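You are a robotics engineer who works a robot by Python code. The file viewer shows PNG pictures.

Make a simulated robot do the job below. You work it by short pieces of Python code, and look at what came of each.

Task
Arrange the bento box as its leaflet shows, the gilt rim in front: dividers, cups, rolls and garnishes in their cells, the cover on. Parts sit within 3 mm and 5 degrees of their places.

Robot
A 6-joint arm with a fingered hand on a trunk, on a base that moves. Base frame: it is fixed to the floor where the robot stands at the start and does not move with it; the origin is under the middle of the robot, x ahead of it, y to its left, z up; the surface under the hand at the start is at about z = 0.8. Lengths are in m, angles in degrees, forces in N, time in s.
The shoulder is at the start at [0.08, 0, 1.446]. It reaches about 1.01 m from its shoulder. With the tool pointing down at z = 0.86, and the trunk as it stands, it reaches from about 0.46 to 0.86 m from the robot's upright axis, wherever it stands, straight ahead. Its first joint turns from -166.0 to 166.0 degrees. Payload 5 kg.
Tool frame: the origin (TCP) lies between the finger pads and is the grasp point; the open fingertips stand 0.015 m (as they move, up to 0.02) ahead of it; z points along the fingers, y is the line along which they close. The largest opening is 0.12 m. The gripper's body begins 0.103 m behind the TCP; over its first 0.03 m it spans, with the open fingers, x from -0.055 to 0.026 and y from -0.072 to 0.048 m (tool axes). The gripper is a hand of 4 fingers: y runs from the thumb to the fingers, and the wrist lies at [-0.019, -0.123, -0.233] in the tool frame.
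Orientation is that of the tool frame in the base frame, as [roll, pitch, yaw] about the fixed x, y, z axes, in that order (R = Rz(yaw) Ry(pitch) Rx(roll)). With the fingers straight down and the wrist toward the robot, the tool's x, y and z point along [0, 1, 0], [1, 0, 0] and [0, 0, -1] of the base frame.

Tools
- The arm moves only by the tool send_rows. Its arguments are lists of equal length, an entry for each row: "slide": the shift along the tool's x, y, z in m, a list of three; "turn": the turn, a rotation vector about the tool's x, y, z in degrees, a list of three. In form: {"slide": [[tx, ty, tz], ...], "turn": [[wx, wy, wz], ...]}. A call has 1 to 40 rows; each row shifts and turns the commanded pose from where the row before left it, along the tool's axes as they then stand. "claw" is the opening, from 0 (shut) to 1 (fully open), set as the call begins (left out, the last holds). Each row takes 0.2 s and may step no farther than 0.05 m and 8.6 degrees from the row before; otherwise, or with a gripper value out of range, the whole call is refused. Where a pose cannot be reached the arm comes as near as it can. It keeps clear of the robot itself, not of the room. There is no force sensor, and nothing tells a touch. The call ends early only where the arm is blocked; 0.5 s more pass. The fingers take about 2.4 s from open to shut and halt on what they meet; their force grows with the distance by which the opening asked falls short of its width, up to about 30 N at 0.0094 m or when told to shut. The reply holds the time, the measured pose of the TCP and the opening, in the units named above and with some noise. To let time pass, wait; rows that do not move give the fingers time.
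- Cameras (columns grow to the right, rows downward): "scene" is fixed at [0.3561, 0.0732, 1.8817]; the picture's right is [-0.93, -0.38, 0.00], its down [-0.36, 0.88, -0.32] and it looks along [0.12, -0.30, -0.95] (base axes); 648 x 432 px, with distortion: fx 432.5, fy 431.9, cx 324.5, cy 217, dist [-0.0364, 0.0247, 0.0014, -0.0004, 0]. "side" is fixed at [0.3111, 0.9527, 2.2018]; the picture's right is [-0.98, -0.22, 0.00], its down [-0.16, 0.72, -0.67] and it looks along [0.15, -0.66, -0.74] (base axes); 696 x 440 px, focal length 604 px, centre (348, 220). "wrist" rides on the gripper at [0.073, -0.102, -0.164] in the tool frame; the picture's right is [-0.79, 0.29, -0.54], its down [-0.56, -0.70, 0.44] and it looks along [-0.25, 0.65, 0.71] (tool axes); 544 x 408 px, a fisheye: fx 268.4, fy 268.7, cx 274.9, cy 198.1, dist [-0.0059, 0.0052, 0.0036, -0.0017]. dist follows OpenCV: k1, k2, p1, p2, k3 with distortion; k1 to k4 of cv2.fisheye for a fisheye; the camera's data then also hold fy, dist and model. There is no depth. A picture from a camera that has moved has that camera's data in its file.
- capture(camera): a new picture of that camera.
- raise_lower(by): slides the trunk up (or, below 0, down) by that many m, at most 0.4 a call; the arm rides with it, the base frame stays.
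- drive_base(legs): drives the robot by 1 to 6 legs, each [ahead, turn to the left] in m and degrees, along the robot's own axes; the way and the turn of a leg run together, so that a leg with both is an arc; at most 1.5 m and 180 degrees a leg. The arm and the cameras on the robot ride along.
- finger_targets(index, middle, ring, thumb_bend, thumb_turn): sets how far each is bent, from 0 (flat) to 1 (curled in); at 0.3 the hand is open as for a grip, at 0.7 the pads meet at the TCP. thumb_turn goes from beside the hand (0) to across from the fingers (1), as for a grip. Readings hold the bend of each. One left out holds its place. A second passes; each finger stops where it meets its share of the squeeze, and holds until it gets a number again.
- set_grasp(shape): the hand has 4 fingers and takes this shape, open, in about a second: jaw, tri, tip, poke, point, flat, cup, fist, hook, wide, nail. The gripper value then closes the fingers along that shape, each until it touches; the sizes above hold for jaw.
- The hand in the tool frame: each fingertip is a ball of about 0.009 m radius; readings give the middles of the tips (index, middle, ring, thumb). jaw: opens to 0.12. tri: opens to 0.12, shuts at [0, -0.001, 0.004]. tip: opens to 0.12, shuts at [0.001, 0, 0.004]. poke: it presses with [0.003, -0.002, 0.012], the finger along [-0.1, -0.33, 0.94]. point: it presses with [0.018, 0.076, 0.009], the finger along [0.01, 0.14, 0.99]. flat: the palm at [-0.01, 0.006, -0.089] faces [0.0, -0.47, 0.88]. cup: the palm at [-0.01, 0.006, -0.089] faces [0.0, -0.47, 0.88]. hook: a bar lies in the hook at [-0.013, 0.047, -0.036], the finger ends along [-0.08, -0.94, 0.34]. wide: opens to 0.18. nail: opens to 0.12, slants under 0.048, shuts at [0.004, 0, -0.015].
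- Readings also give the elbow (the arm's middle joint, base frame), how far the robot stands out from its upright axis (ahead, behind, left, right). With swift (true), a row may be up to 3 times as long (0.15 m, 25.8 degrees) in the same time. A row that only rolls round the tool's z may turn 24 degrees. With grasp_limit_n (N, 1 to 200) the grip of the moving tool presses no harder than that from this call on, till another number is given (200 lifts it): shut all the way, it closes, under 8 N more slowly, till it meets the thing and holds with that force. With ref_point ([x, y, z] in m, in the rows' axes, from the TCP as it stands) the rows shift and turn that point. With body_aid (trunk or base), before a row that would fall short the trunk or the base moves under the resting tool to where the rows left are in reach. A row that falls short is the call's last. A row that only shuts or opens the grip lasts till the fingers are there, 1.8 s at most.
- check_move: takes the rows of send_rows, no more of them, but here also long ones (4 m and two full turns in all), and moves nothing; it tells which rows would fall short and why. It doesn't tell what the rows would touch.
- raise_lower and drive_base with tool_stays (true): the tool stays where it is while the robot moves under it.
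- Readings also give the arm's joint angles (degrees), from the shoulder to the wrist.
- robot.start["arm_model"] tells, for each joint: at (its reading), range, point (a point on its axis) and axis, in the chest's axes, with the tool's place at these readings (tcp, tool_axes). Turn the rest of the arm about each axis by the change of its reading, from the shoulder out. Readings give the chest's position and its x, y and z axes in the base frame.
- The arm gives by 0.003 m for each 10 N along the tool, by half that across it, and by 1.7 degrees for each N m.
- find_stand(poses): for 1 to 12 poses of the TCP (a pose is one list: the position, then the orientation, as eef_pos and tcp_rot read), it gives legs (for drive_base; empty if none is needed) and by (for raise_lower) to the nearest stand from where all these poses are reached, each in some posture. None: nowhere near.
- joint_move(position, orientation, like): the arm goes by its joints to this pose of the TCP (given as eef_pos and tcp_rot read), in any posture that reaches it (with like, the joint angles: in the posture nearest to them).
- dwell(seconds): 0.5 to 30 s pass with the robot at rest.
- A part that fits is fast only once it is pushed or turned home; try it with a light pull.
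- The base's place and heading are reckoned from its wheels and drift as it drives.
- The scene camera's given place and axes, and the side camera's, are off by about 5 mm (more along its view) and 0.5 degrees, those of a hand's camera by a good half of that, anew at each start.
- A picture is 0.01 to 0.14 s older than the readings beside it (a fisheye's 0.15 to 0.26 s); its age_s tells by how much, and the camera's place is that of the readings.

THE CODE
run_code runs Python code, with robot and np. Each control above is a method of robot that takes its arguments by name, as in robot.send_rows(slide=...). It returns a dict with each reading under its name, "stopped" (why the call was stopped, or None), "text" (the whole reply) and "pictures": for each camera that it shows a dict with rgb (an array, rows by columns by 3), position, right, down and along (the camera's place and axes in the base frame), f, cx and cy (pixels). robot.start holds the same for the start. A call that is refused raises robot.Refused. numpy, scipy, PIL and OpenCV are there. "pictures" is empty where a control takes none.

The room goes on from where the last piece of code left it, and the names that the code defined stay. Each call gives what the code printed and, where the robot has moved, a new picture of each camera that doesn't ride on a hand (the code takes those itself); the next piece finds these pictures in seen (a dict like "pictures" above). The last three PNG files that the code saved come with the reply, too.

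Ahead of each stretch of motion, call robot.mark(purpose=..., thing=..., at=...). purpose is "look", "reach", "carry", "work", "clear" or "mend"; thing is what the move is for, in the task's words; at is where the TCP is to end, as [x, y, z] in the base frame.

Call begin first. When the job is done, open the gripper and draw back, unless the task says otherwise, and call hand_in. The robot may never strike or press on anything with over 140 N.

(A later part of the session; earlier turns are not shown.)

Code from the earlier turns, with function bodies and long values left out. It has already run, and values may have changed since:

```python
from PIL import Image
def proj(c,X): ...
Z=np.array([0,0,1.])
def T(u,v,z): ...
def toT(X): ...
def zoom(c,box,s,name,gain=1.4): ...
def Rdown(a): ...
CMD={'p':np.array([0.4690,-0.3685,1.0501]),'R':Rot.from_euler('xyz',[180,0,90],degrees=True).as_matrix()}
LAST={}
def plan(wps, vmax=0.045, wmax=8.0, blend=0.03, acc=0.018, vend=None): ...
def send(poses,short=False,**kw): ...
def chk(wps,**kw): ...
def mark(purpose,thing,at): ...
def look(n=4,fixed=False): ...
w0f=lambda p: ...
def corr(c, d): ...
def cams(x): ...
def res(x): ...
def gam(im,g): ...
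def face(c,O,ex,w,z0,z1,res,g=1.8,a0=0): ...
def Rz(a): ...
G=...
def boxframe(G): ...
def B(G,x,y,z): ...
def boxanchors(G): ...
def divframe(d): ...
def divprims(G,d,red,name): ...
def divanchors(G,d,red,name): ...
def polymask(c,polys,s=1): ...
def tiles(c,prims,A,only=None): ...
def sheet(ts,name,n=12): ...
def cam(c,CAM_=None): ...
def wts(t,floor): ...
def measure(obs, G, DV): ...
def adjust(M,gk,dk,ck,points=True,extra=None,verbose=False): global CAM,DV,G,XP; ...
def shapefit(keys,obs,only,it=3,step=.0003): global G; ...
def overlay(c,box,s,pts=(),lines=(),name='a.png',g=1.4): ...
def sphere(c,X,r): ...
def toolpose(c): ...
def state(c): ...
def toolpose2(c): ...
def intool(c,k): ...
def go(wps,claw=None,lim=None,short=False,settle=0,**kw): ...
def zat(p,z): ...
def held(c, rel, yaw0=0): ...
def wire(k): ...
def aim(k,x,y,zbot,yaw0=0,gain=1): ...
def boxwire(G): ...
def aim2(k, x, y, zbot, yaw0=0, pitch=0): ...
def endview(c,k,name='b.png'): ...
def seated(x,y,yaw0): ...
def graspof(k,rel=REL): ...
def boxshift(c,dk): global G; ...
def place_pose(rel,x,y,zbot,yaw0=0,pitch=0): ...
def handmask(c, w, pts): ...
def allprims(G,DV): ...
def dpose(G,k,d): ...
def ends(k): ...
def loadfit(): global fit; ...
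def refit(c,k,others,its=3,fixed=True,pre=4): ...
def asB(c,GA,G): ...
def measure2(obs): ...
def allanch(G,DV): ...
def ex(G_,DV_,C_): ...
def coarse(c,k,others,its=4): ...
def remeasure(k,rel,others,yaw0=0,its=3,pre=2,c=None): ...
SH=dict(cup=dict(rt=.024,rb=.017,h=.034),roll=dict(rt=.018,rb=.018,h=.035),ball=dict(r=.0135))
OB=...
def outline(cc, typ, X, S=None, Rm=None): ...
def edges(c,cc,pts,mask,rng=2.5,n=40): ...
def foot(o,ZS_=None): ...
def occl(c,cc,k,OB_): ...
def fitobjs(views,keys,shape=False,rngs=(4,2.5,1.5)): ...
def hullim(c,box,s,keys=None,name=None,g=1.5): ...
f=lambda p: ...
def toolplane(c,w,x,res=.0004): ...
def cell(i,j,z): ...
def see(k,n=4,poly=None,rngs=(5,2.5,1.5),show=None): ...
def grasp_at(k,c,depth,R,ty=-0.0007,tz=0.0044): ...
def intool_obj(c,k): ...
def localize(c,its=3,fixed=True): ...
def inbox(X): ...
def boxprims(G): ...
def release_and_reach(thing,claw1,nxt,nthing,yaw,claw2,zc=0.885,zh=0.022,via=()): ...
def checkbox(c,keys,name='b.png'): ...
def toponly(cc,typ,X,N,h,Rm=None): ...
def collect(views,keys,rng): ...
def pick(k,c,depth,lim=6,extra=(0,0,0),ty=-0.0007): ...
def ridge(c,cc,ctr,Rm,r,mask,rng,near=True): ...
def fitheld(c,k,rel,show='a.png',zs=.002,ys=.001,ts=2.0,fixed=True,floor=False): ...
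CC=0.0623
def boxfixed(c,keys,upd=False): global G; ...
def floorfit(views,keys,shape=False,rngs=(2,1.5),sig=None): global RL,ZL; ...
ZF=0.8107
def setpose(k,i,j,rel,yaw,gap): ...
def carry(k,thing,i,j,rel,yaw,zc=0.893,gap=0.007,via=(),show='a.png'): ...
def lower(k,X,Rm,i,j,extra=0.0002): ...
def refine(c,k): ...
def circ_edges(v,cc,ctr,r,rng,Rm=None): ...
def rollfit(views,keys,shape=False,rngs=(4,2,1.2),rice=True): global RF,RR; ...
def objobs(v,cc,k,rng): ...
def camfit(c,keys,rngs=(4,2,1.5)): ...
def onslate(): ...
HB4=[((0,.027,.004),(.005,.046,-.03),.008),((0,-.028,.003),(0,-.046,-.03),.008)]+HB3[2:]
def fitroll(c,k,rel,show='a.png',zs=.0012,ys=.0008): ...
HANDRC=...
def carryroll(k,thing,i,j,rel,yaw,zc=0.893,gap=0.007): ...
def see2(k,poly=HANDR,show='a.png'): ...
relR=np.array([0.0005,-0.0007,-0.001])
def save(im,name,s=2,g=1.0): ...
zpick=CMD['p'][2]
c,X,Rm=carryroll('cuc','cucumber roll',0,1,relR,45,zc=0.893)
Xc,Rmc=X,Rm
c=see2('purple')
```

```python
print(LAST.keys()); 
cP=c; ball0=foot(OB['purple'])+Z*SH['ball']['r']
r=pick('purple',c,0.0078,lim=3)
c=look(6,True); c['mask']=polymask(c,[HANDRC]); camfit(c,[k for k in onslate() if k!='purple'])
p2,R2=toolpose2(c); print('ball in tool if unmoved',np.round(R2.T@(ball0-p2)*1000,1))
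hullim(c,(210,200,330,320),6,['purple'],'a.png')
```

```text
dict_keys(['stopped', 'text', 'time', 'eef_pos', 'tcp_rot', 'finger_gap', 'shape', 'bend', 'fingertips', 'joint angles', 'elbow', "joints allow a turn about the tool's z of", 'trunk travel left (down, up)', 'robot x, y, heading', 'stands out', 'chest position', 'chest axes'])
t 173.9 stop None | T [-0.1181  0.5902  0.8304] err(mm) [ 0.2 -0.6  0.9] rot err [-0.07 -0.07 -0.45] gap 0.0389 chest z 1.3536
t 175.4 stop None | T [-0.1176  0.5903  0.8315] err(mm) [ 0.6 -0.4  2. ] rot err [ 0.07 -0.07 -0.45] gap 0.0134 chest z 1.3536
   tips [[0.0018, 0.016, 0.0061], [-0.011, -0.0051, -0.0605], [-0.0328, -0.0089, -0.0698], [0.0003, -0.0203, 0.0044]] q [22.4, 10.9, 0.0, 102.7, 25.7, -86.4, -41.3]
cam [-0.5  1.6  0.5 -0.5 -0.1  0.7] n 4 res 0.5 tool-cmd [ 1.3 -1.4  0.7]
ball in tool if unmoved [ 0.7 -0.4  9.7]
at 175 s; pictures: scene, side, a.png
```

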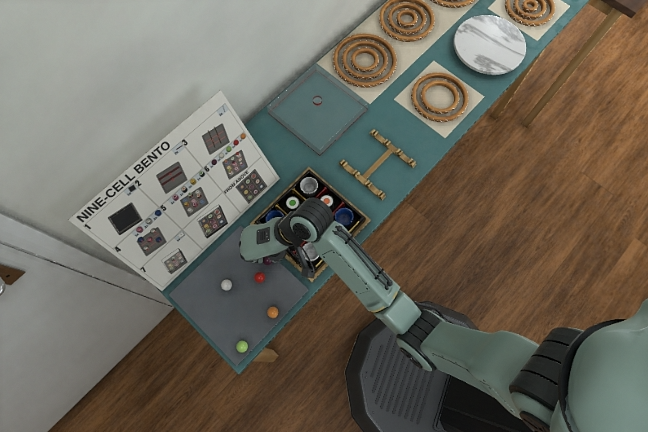

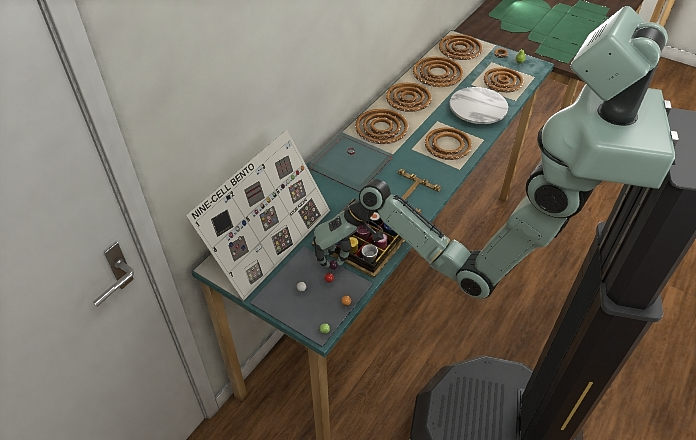

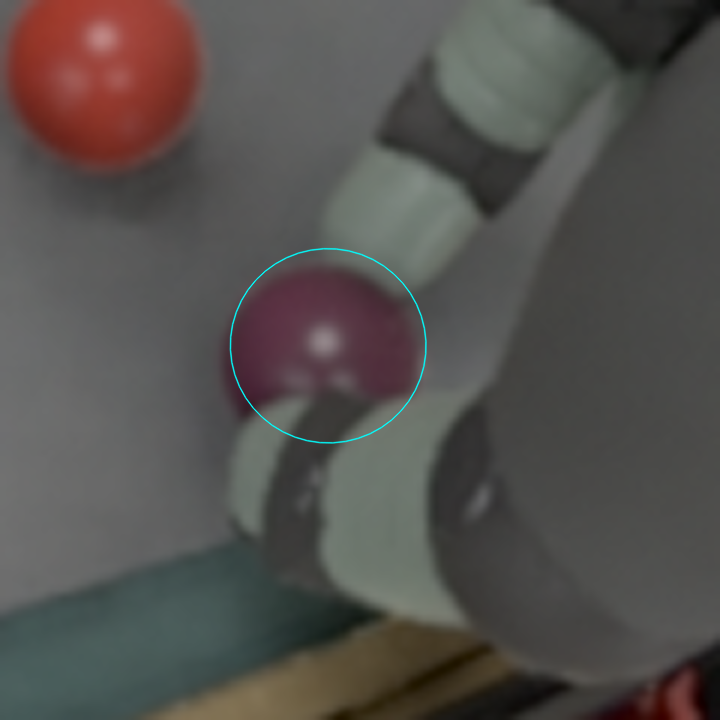

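```python
print({k:LAST[k] for k in ['time','finger_gap','bend','fingertips']}); print(r['text'])
HANDB=HANDRC
X,Rm=fitheld(c,'purple',np.array([0.001,-0.002,0.011]),show='a.png',zs=.003,ys=.002,fixed=False)
zoom(c,(210,200,330,320),6,'b.png',2.0)
```

```text
{'time': 175.4, 'finger_gap': 0.0134, 'bend': [0.64, 0.95, 0.97, 0.64, 1.0], 'fingertips': [[0.0018, 0.016, 0.0061], [-0.011, -0.0051, -0.0605], [-0.0328, -0.0089, -0.0698], [0.0003, -0.0203, 0.0044]]}
time: 175.4
eef_pos: [0.5932, -0.1022, 0.8315]
tcp_rot: [180.0, 0.1, 113.5]
finger_gap: 0.0134
shape: tip
bend: [0.64, 0.95, 0.97, 0.64, 1.0]
fingertips: [[0.0018, 0.016, 0.0061], [-0.011, -0.0051, -0.0605], [-0.0328, -0.0089, -0.0698], [0.0003, -0.0203, 0.0044]]
joint angles: [22.4, 10.9, 0.0, 102.7, 25.7, -86.4, -41.3]
elbow: [0.1866, -0.0471, 0.9605]
joints allow a turn about the tool's z of: [130.0, -60.0]
trunk travel left (down, up): [-0.635, 0.205]
robot x, y, heading: [-0.0004, -0.0007, 0.0]
stands out: [0.654, 0.296, 0.338, 0.338]
chest position: [0.0006, -0.0003, 1.3536]
chest axes: [[1.0, 0.0, 0.0001], [0.0, 1.0, 0.0], [-0.0001, 0.0, 1.0]]
purple foot in box (mm) [-147.     7.2  806.7] top [-147.     7.2] tilt [0. 0.] top in tool [ 0.4 -2.5 10.8] n [23] [] res 0.09
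at 175 s; pictures: a.png, b.png
```

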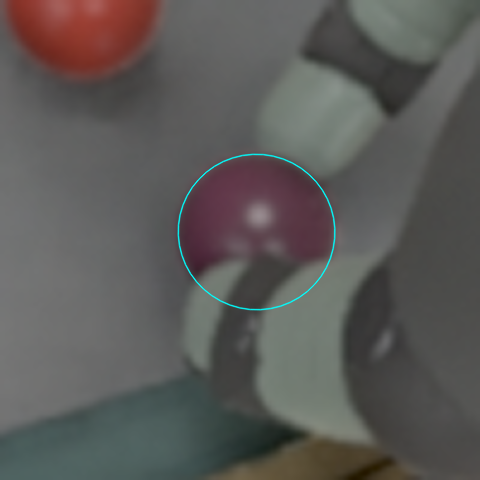

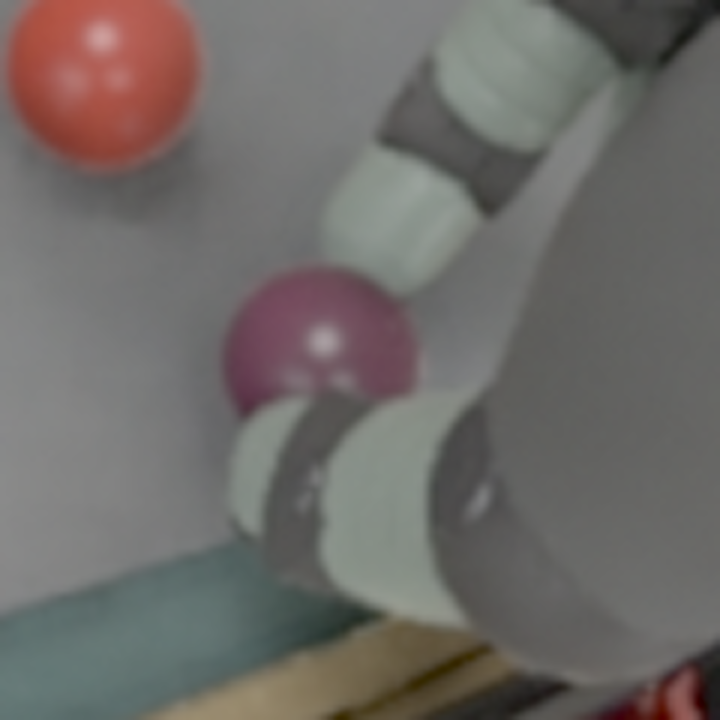

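```python
relB=np.array([0.0006,-0.0022,0.011])
mark('carry','purple garnish',cell(0,0,0.860))
go([(CMD['p']+Z*.012,CMD['R'])],vmax=.008,acc=.005,settle=1)
c=look(4); c['mask']=polymask(c,[HANDRC]); c['dx']=None
try:
    camfit(c,[k for k in onslate() if k!='purple'])
except Exception as e: print(e)
X,Rm=fitheld(c,'purple',relB,show='a.png',zs=.003,ys=.002,fixed=False)
zoom(c,(210,200,330,320),6,'b.png',2.0)
```

```text
t 176.3 stop None | T [-0.1188  0.5895  0.8416] err(mm) [-0.6 -1.2  0.1] rot err [ 0.07 -0.07 -0.45] gap 0.0136 chest z 1.3536
   tips [[0.0027, 0.015, 0.0056], [-0.011, -0.0045, -0.0628], [-0.0337, -0.0069, -0.0711], [0.0003, -0.0203, 0.0044]] q [22.4, 11.2, 0.0, 104.2, 25.6, -88.0, -40.5]
cam [-0.1  3.6  0.9 -0.6 -0.   0.5] n 4 res 0.5 tool-cmd [ 1.5 -1.5 -1.5]
purple foot in box (mm) [-146.9    7.3  815.5] top [-146.9    7.3] tilt [0. 0.] top in tool [ 0.4 -2.3 11.6] n [22] [] res 0.15
at 176 s; pictures: scene, side, a.png, b.png
```

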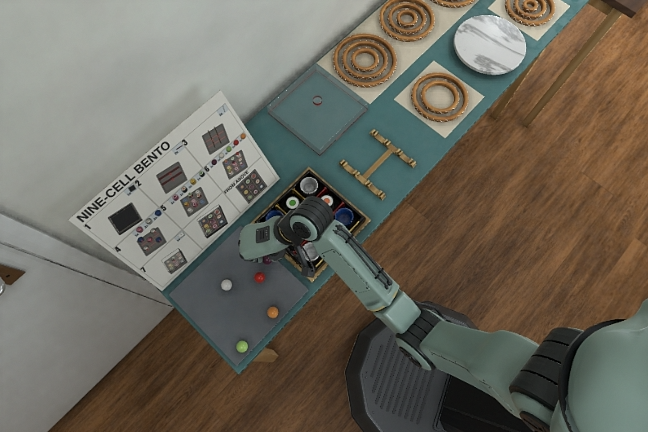

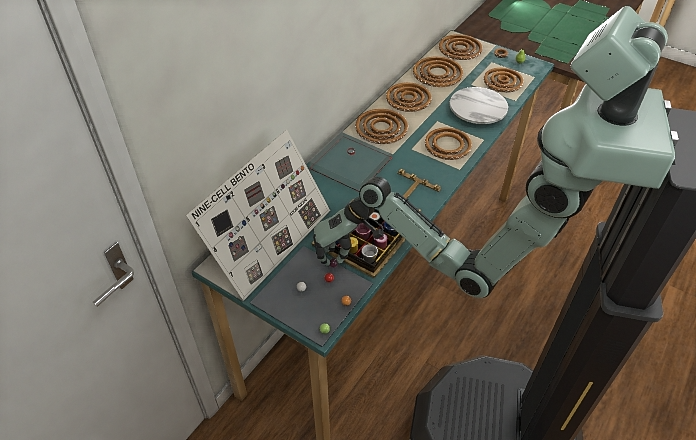

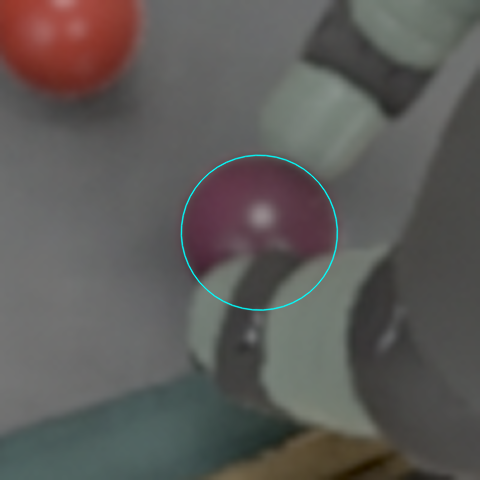

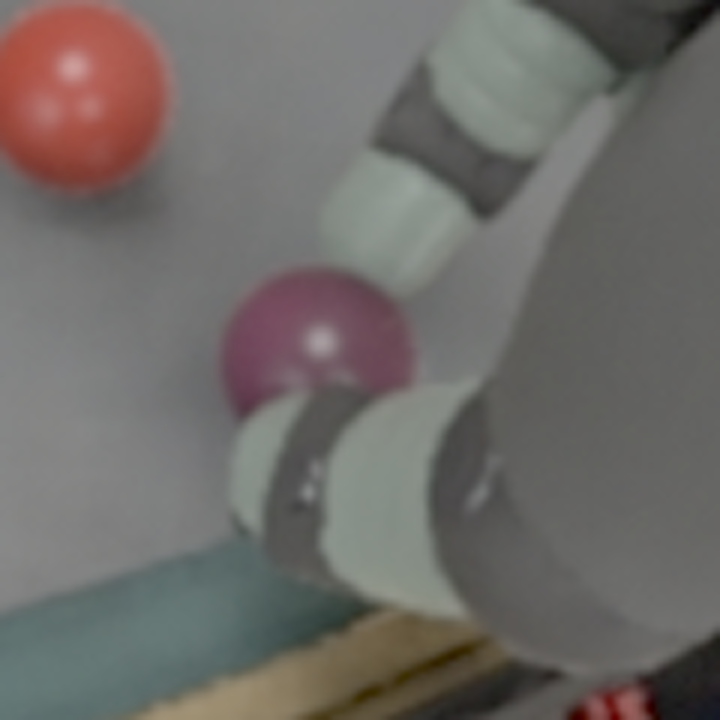

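```python
relB=np.array([0.0005,-0.0023,0.0116])
def carryball(k,thing,cup,yaw,rel,zc=0.887,zh=0.8675):
    R=Rdown(yaw+G['bth']); tgt=foot(OB[cup]); ph=zat(tgt-R@rel,zh); mark('carry',thing,zat(ph,0.862)); p0,R0=CMD['p'].copy(),CMD['R'].copy()
    ps=plan([(zat(p0,zc+.004),R0),(zat(ph,zc+.004),R),(ph,R)],vmax=.04,acc=.010,blend=.02); send(ps+[ps[-1]]*2)
    c=look(6,True); c['mask']=polymask(c,[HANDRC]); OB[k]=['ball',*toT(ph+R@rel-Z*SH['ball']['r'])]; localize(c)
    X,Rm=fitheld(c,k,rel,show='a.png',zs=.0015,ys=.001,fixed=True)
    return c,X
c,X=carryball('purple','purple garnish','cupP',45,relB); save(c['rgb'],'b.png',2,1.3)
```

```text
t 178.8 stop None | T [0.0303 0.5803 0.8672] err(mm) [ 0.2 -1.6 -0.3] rot err [0.   0.   0.05] gap 0.0119 chest z 1.3536
   tips [[0.0015, 0.0162, 0.0057], [-0.0113, -0.0042, -0.063], [-0.0337, -0.0075, -0.0723], [0.0003, -0.0203, 0.0044]] q [41.3, 15.1, 0.0, 103.4, 33.5, -99.1, -53.6]
box [0.0315, 0.5786, -0.4986] cam [-0.3 -0.2  1.6  0.4  0.5  0.2] rms 0.57 39
purple foot in box (mm) [  0.4  -1.6 843. ] top [ 0.4 -1.6] tilt [0. 0.] top in tool [ 1.3 -2.9 10.5] n [22, 9, 8] [] res 0.48
at 179 s; pictures: scene, side, a.png, b.png
```

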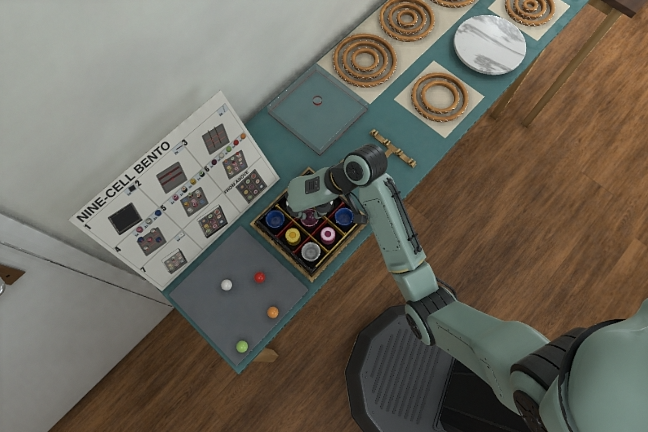

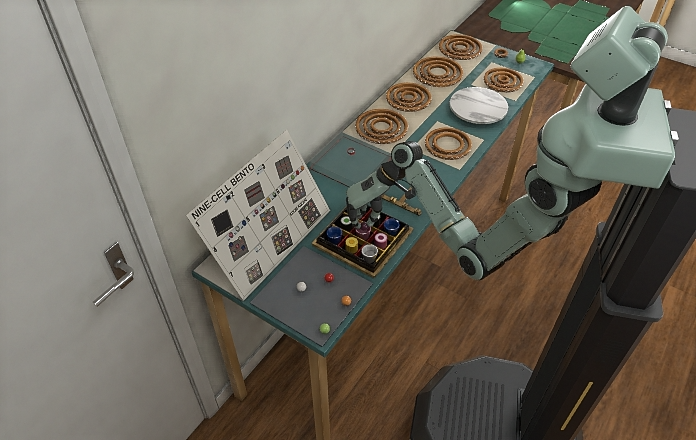

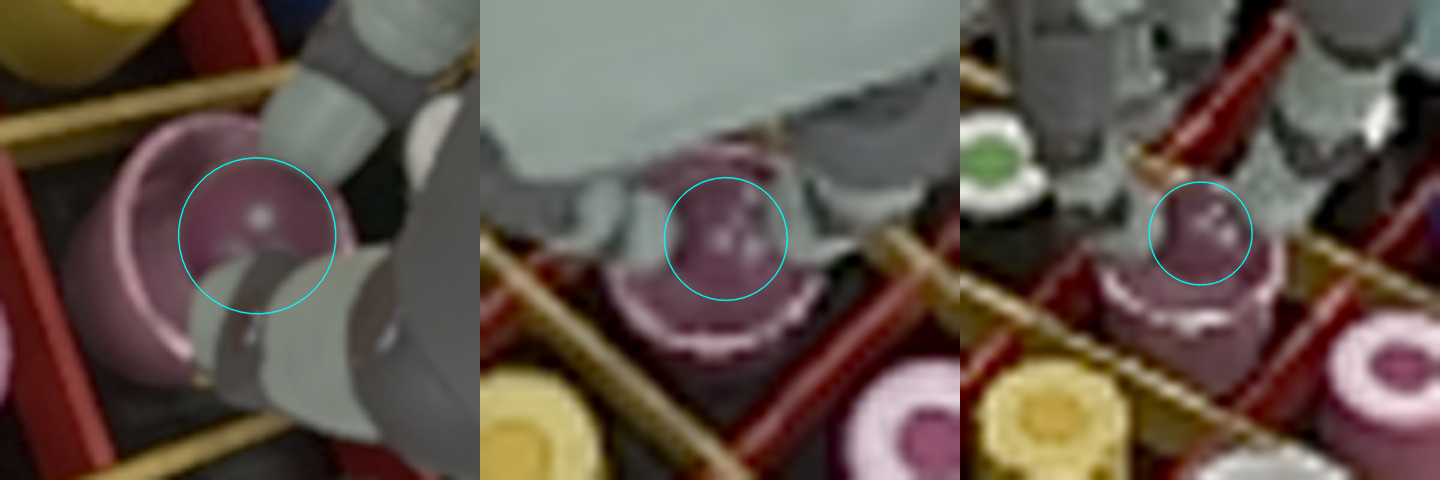

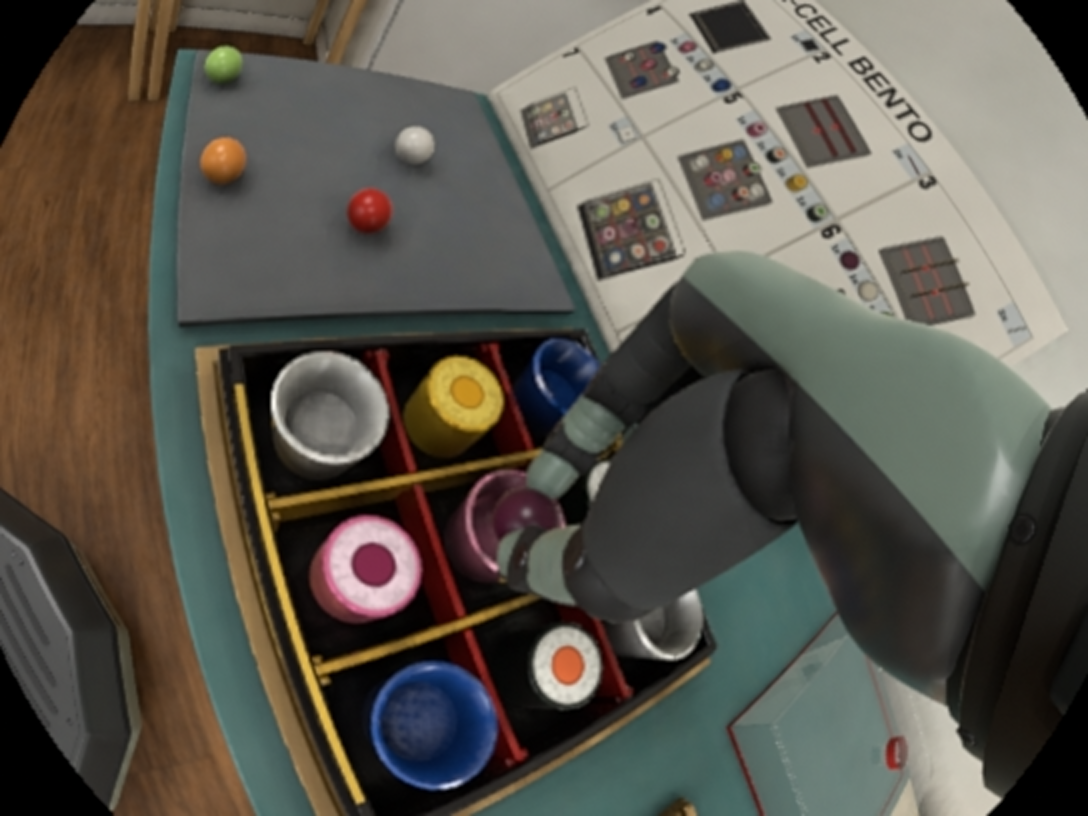

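```python
d=T(-0.0001,0.0019,0)+Z*(0.8612-CMD['p'][2])
go([(CMD['p']+d*[1,1,.3],CMD['R']),(CMD['p']+d,CMD['R'])],vmax=.004,acc=.003,blend=.002,short=True)
mark('clear','purple garnish',zat(CMD['p'],0.885))
r=send([(CMD['p'],CMD['R'])],False,claw=0.24)
c=look(6,True); c['mask']=polymask(c,[HANDRC]); localize(c)
OB['purple']=['ball',*toT(zat(foot(OB['cupP']),ZF+0.016))]
hullim(c,(200,200,330,330),6,['purple','cupP'],'a.png'); zoom(c,(200,200,330,330),6,'b.png',1.8)
```

```text
t 179.7 stop None | T [0.03   0.5826 0.8631] err(mm) [-0.1 -1.2  1.9] rot err [ 0.07 -0.07  0.05] gap 0.0119 chest z 1.3536
t 181.3 stop None | T [0.0299 0.5825 0.8629] err(mm) [-0.1 -1.3  1.7] rot err [0.   0.   0.05] gap 0.0303 chest z 1.3536
   tips [[0.0008, 0.0242, 0.0055], [-0.0116, -0.0043, -0.0563], [-0.0323, -0.0079, -0.0659], [-0.0003, -0.0251, 0.0034]] q [41.2, 15.0, 0.0, 102.4, 33.3, -98.1, -54.1]
box [0.0313, 0.5787, -0.4966] cam [ 0.   1.   0.7 -0.6  1.  -0.4] rms 0.61 35
at 181 s; pictures: scene, side, a.png, b.png
```

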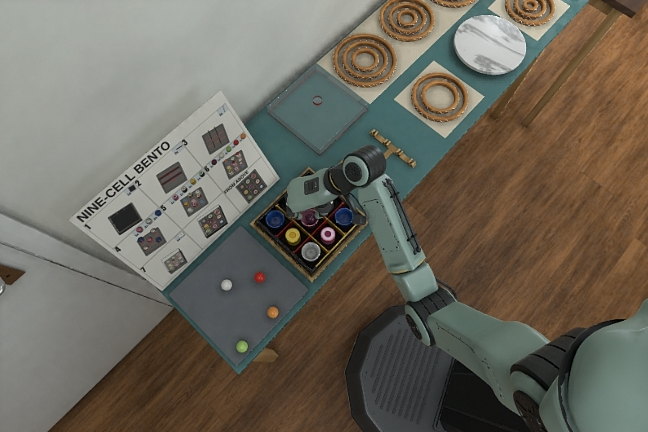

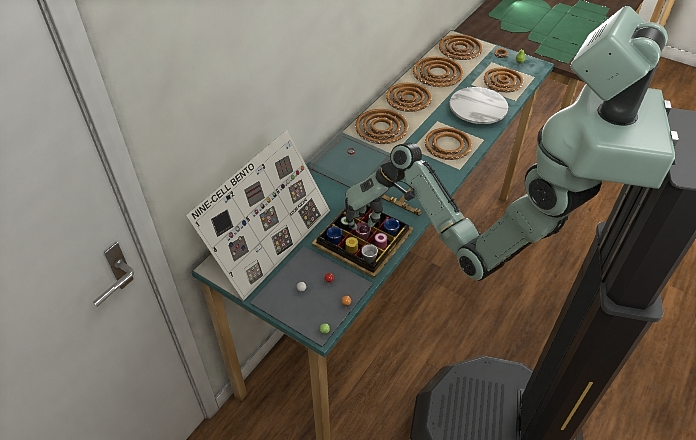

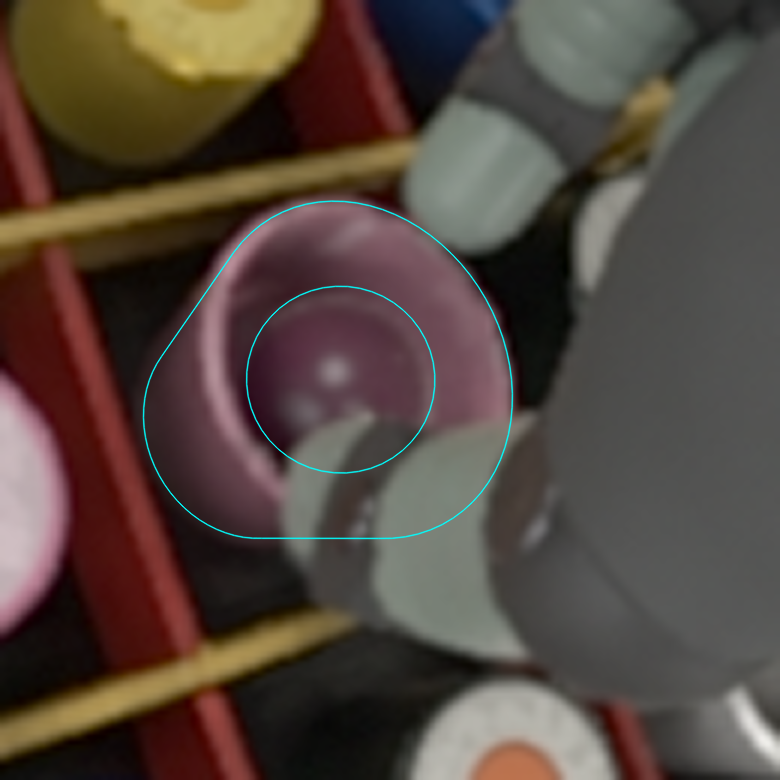

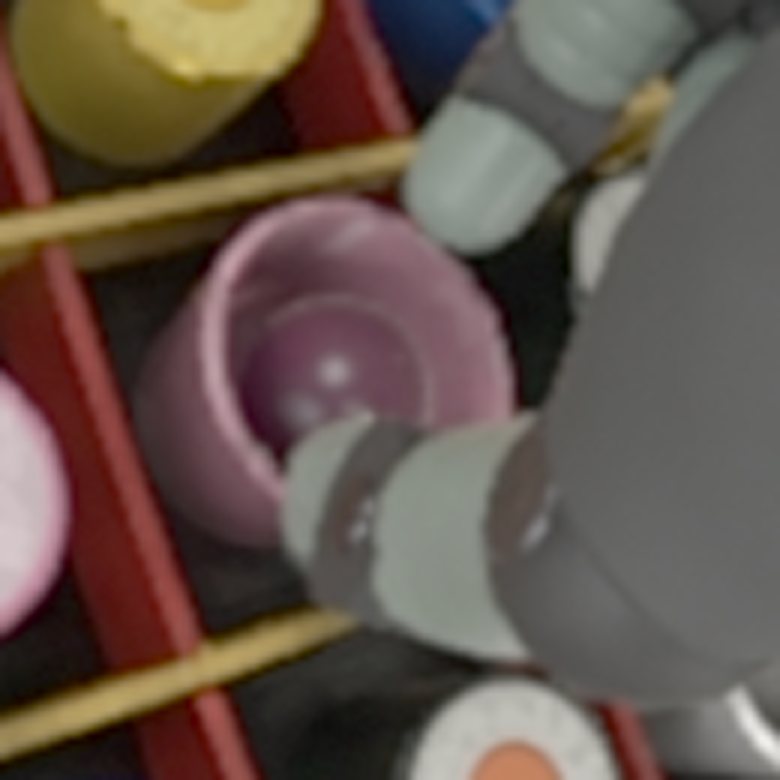

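```python
cPu=c
def reachball(nxt,nthing,yaw,claw2=0.33,zc=0.880,zh=0.022,via=()):
    o=OB[nxt]; top=foot(o)+Z*2*SH['ball']['r']; R=Rdown(yaw); ph=top+Z*zh
    mark('reach',nthing,top); p0,R0=CMD['p'].copy(),CMD['R'].copy()
    go([(zat(p0,zc),R0)]+list(via)+[(zat(ph,zc),R),(ph,R)],claw=claw2,vmax=.045,acc=.012,blend=.015,settle=2,short=True)
reachball('white','white garnish',45)
c=see2('white'); save(c['rgb'],'b.png',2,1.3)
for v in (c['S'],c['D']): v['mask']=handmask(v,c,HB4)
ims=[]
for v in (c['S'],c['D']):
    cc=cam(v); q=np.round(proj(cc,cell(0,0,0.84))).astype(int); bx=(q[0]-40,q[1]-40,q[0]+40,q[1]+40)
    hullim(v,bx,9,['purple','cupP','cuc','yelr'],'c.png'); ims.append(np.array(Image.open('c.png')))
Image.fromarray(np.hstack(ims)).save('c.png')
```

```text
t 184.0 stop None | T [-0.23    0.6177  0.8556] err(mm) [-1.3  0.7  0.2] rot err [-0.   -0.14 -0.45] gap 0.037 chest z 1.3536
cam [ 0.4  1.7 -1.1 -0.8  0.1  1.1] n 4 res 0.6 tool-cmd [ 1.1 -0.8  0.6]
median resid px 0.2 n 26
then moved [-0.9  0.2  0. ]
at 184 s; pictures: scene, side, a.png, b.png, c.png
```

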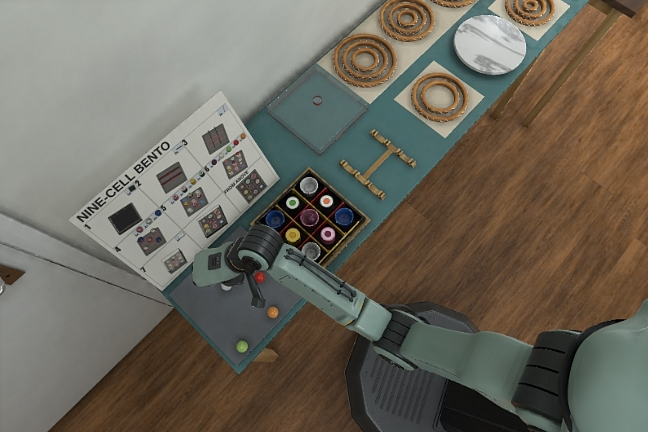

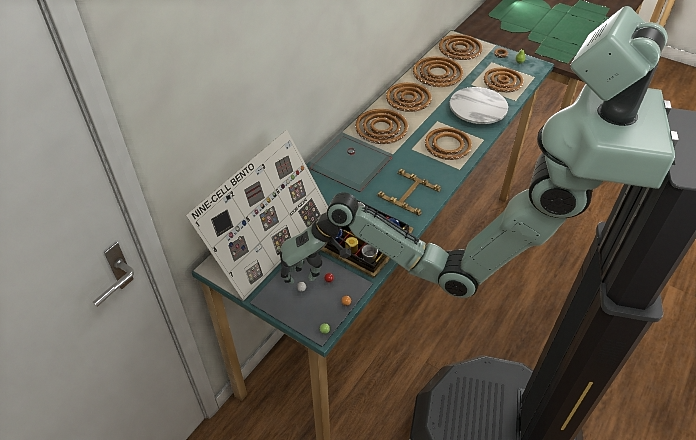

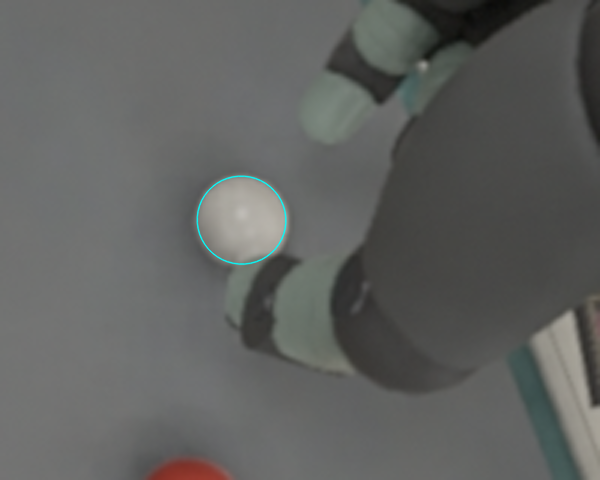

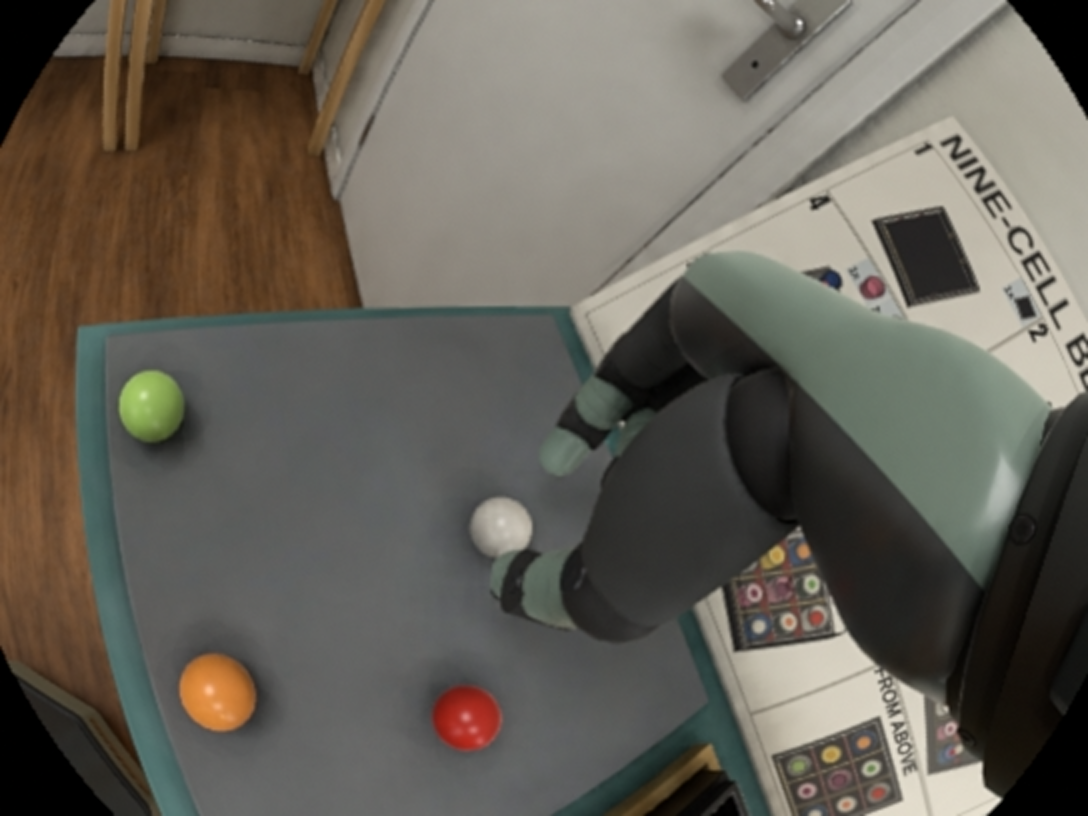

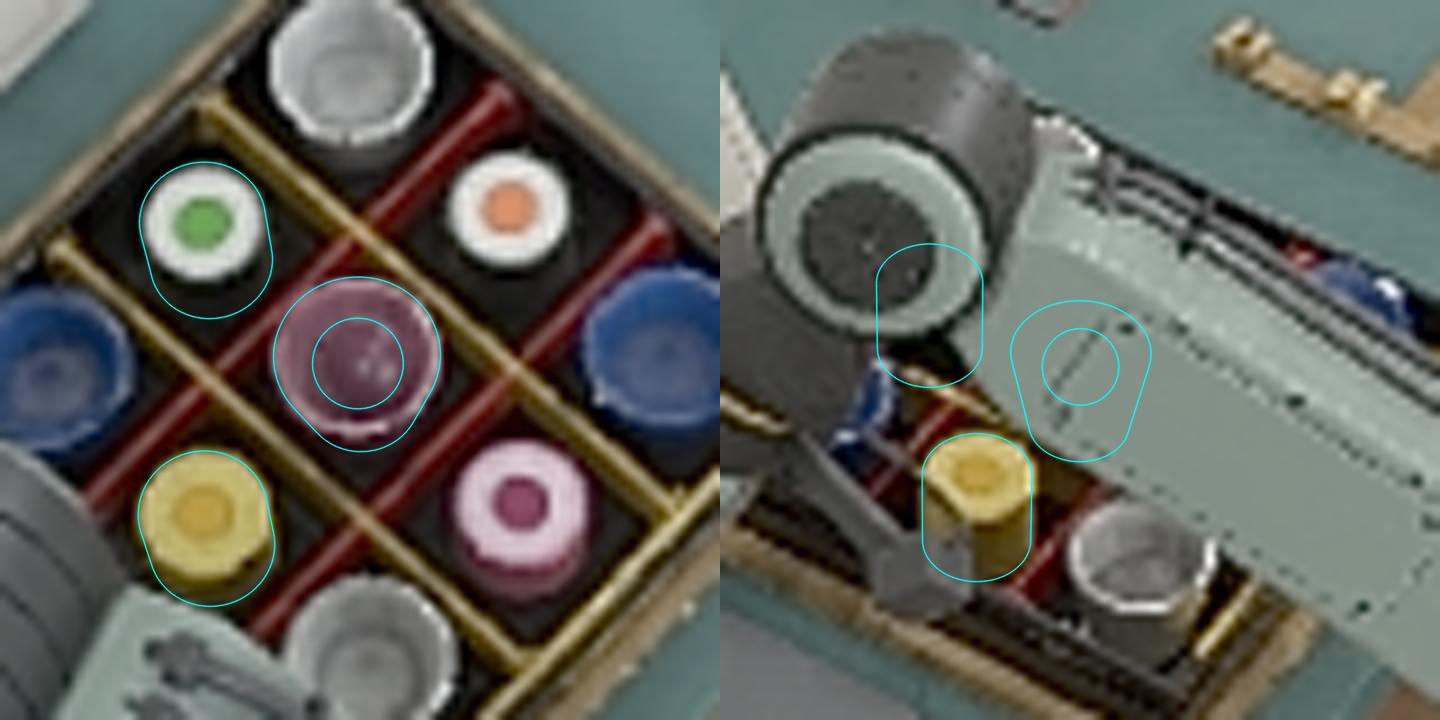

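```python
r=pick('white',c,0.0078,lim=3)
ft=np.array(r['fingertips']); dtip=np.linalg.norm(ft[0]-ft[3]); print('tip distance',dtip)
if 0.033<dtip<0.044:
    c,X=carryball('white','white garnish','cupB2',45,relB); save(c['rgb'],'b.png',2,1.3)
```

```text
t 185.1 stop None | T [-0.2305  0.6192  0.8294] err(mm) [ 0.5  0.7 -0.3] rot err [-0.07 -0.07 -0.45] gap 0.037 chest z 1.3536
t 186.6 stop None | T [-0.2305  0.619   0.8298] err(mm) [0.6 0.6 0.1] rot err [ 0.07 -0.07 -0.45] gap 0.0183 chest z 1.3536
   tips [[0.0019, 0.0144, 0.0048], [-0.0113, -0.0031, -0.0604], [-0.033, -0.0082, -0.07], [0.0004, -0.0209, 0.0026]] q [8.8, 16.3, 0.0, 95.1, 19.1, -79.6, -30.4]
tip distance 0.03540028248474862
t 190.2 stop None | T [0.0932 0.5189 0.8678] err(mm) [ 2.1 -0.5  0.3] rot err [0.   0.   0.04] gap 0.0178 chest z 1.3536
   tips [[0.0019, 0.0144, 0.0048], [-0.0112, -0.0042, -0.0621], [-0.0333, -0.0068, -0.0711], [0.0004, -0.0209, 0.0026]] q [51.9, 11.4, 0.0, 108.7, 37.2, -105.7, -60.4]
box [0.0314, 0.5785, -0.4961] cam [ 0.6  0.5  1.5 -1.   1.   0.2] rms 0.59 23
white foot in box (mm) [ 62.3 -61.4 842.8] top [ 62.3 -61.4] tilt [0. 0.] top in tool [ 1.1 -1.9 11.3] n [23, 8, 12] [] res 0.32
at 190 s; pictures: scene, side, a.png, b.png
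```

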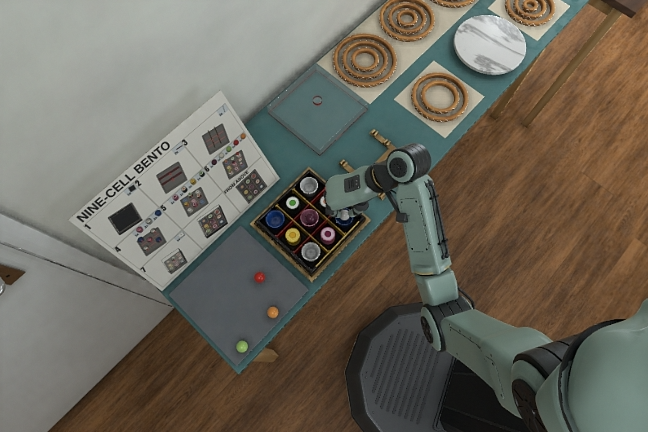

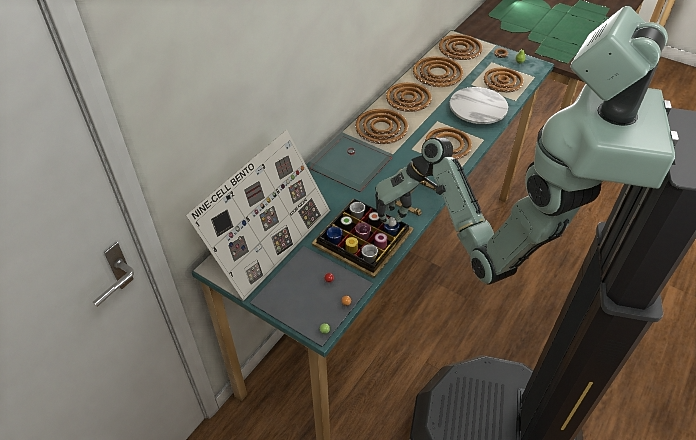

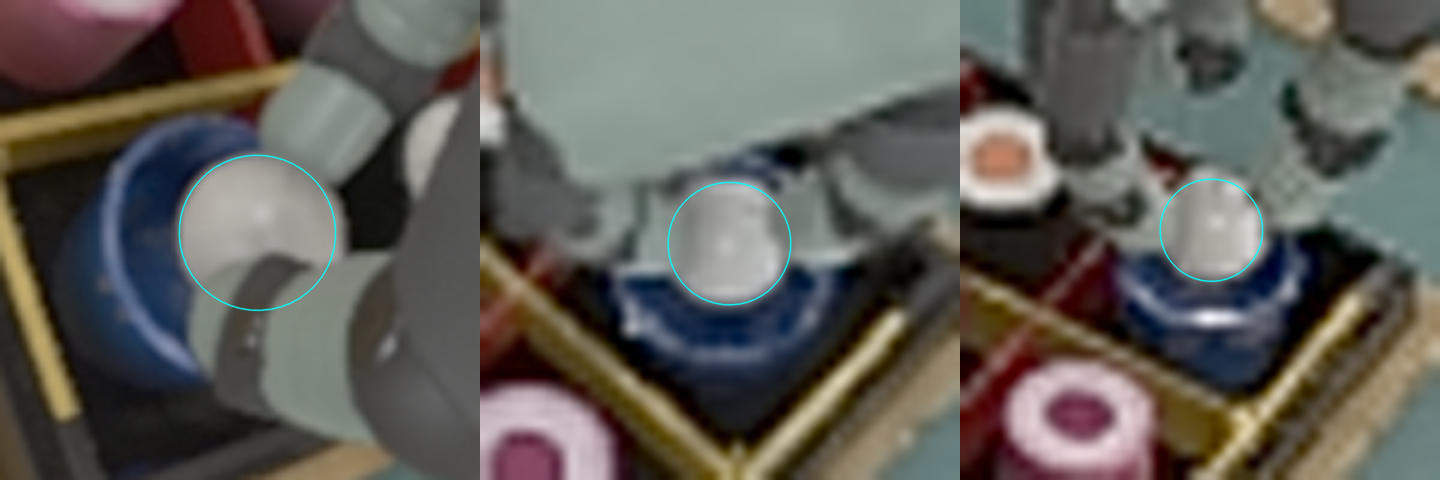

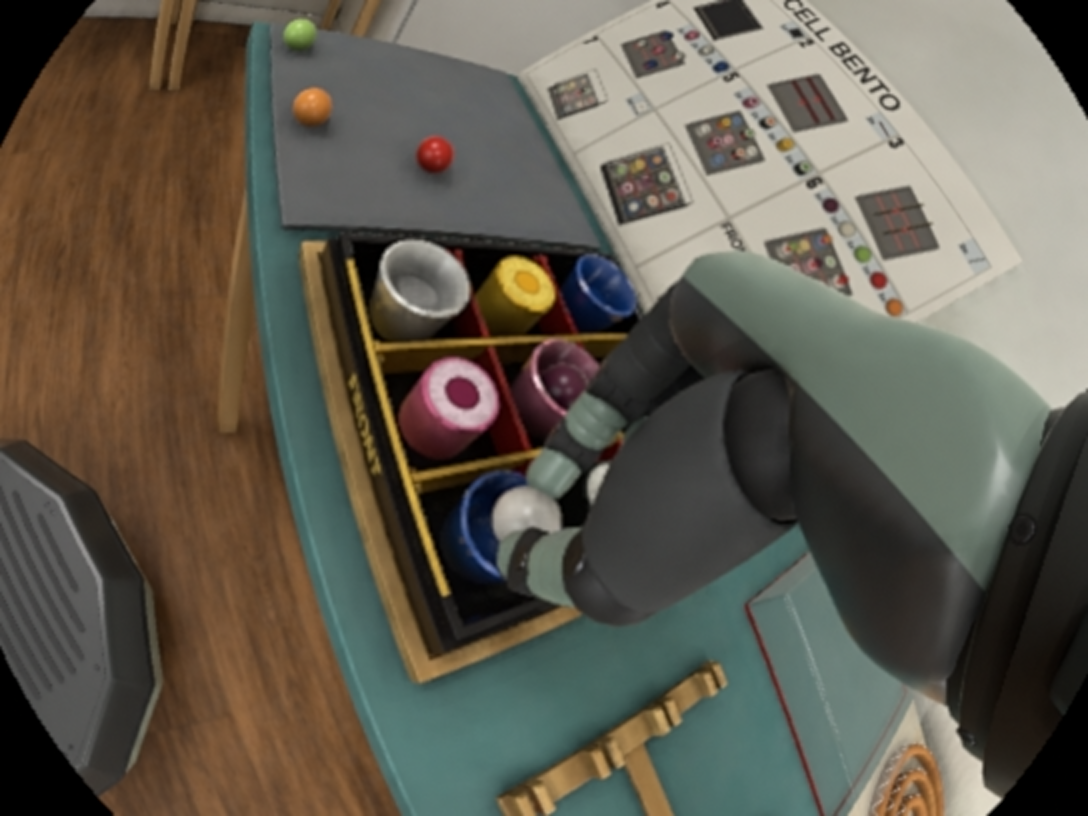

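```python
def dropball(k,thing,cup,i,j,X,extra=(0,0),z=0.8608):
    tgt=0.6*foot(OB[cup])+0.4*B(G,i*CC,j*CC,0); d=(tgt-X)*[1,1,0]+T(extra[0],extra[1],0)+Z*(z-CMD['p'][2]); print('move',np.round(toT(d)*1000,1))
    mark('carry',thing,CMD['p']+d)
    go([(CMD['p']+d*[1,1,.3],CMD['R']),(CMD['p']+d,CMD['R'])],vmax=.004,acc=.003,blend=.002,short=True)
    mark('clear',thing,zat(CMD['p'],0.88))
    send([(CMD['p'],CMD['R'])],True,claw=0.24)
    c=look(6,True); c['mask']=polymask(c,[HANDRC]); localize(c)
    OB[k]=['ball',*toT(zat(foot(OB[cup]),ZF+0.016))]
    hullim(c,(200,200,330,330),6,[k,cup],'a.png'); return c
cWh=dropball('white','white garnish','cupB2',1,-1,X,(-.0002,.0002))
```

```text
move [-0.7  0.4 -6.7]
t 191.2 stop None | T [0.0912 0.5197 0.8626] err(mm) [ 0.9 -0.   1.8] rot err [ 0.07 -0.07  0.04] gap 0.0178 chest z 1.3536
t 192.6 stop None | T [0.0913 0.5198 0.8624] err(mm) [1.  0.  1.6] rot err [ 0.07 -0.07  0.04] gap 0.0283 chest z 1.3536
box [0.0313, 0.5786, -0.571] cam [-0.2  0.8 -0.3 -0.4  0.4  0. ] rms 0.64 22
at 193 s; pictures: scene, side, a.png
```

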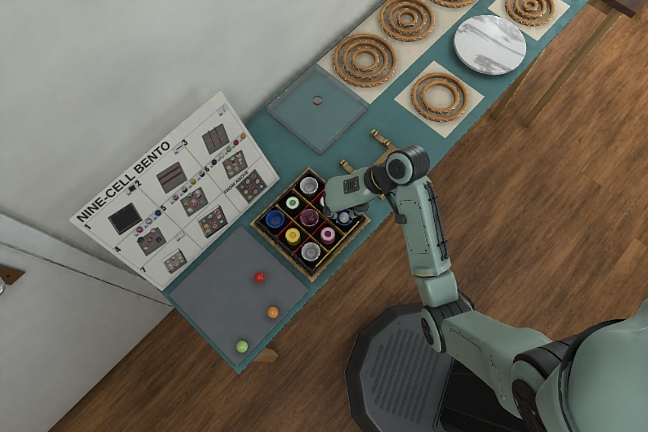

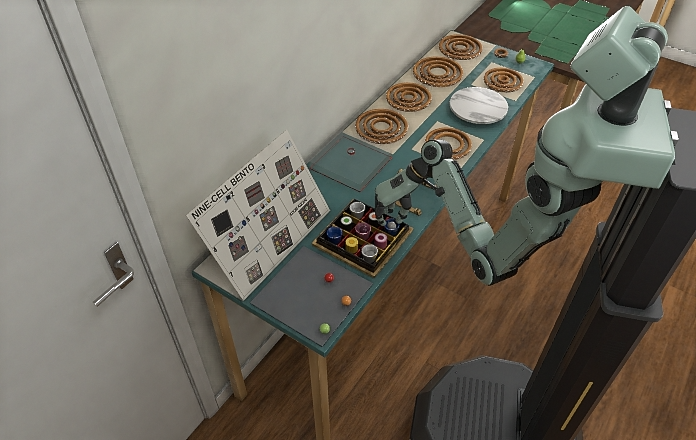

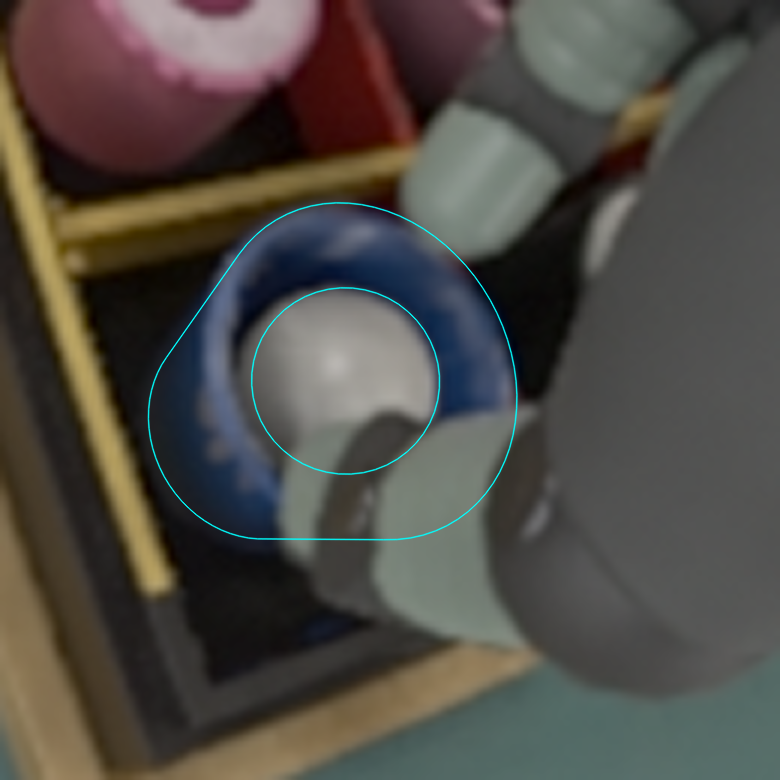

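```python
top=foot(OB['green'])+Z*.0257
print(chk([(zat(CMD['p'],.88),CMD['R']),(zat(top,.88),Rdown(45)),(top-Z*.004,Rdown(45))]))
reachball('green','green garnish',45)
c=see2('green'); save(c['rgb'],'b.png',2,1.3)
```

```text
13 every row is in reach
fingertips at the last pose, as now bent (base frame): [[0.582, 0.122, 0.825], [0.561, 0.099, 0.887], [0.567, 0.078, 0.896], [0.538, 0.101, 0.826]]
None
t 195.9 stop None | T [-0.306   0.4842  0.8556] err(mm) [-0.5  0.6  0.2] rot err [-0.   -0.14 -0.45] gap 0.0364 chest z 1.3536
cam [ 1.3  2.7 -2.5 -1.   0.7  0.1] n 3 res 0.41 tool-cmd [ 2.1 -0.4  1.1]
median resid px 0.28 n 26
then moved [ 0.  -0.1  0. ]
at 196 s; pictures: scene, side, a.png, b.png
```

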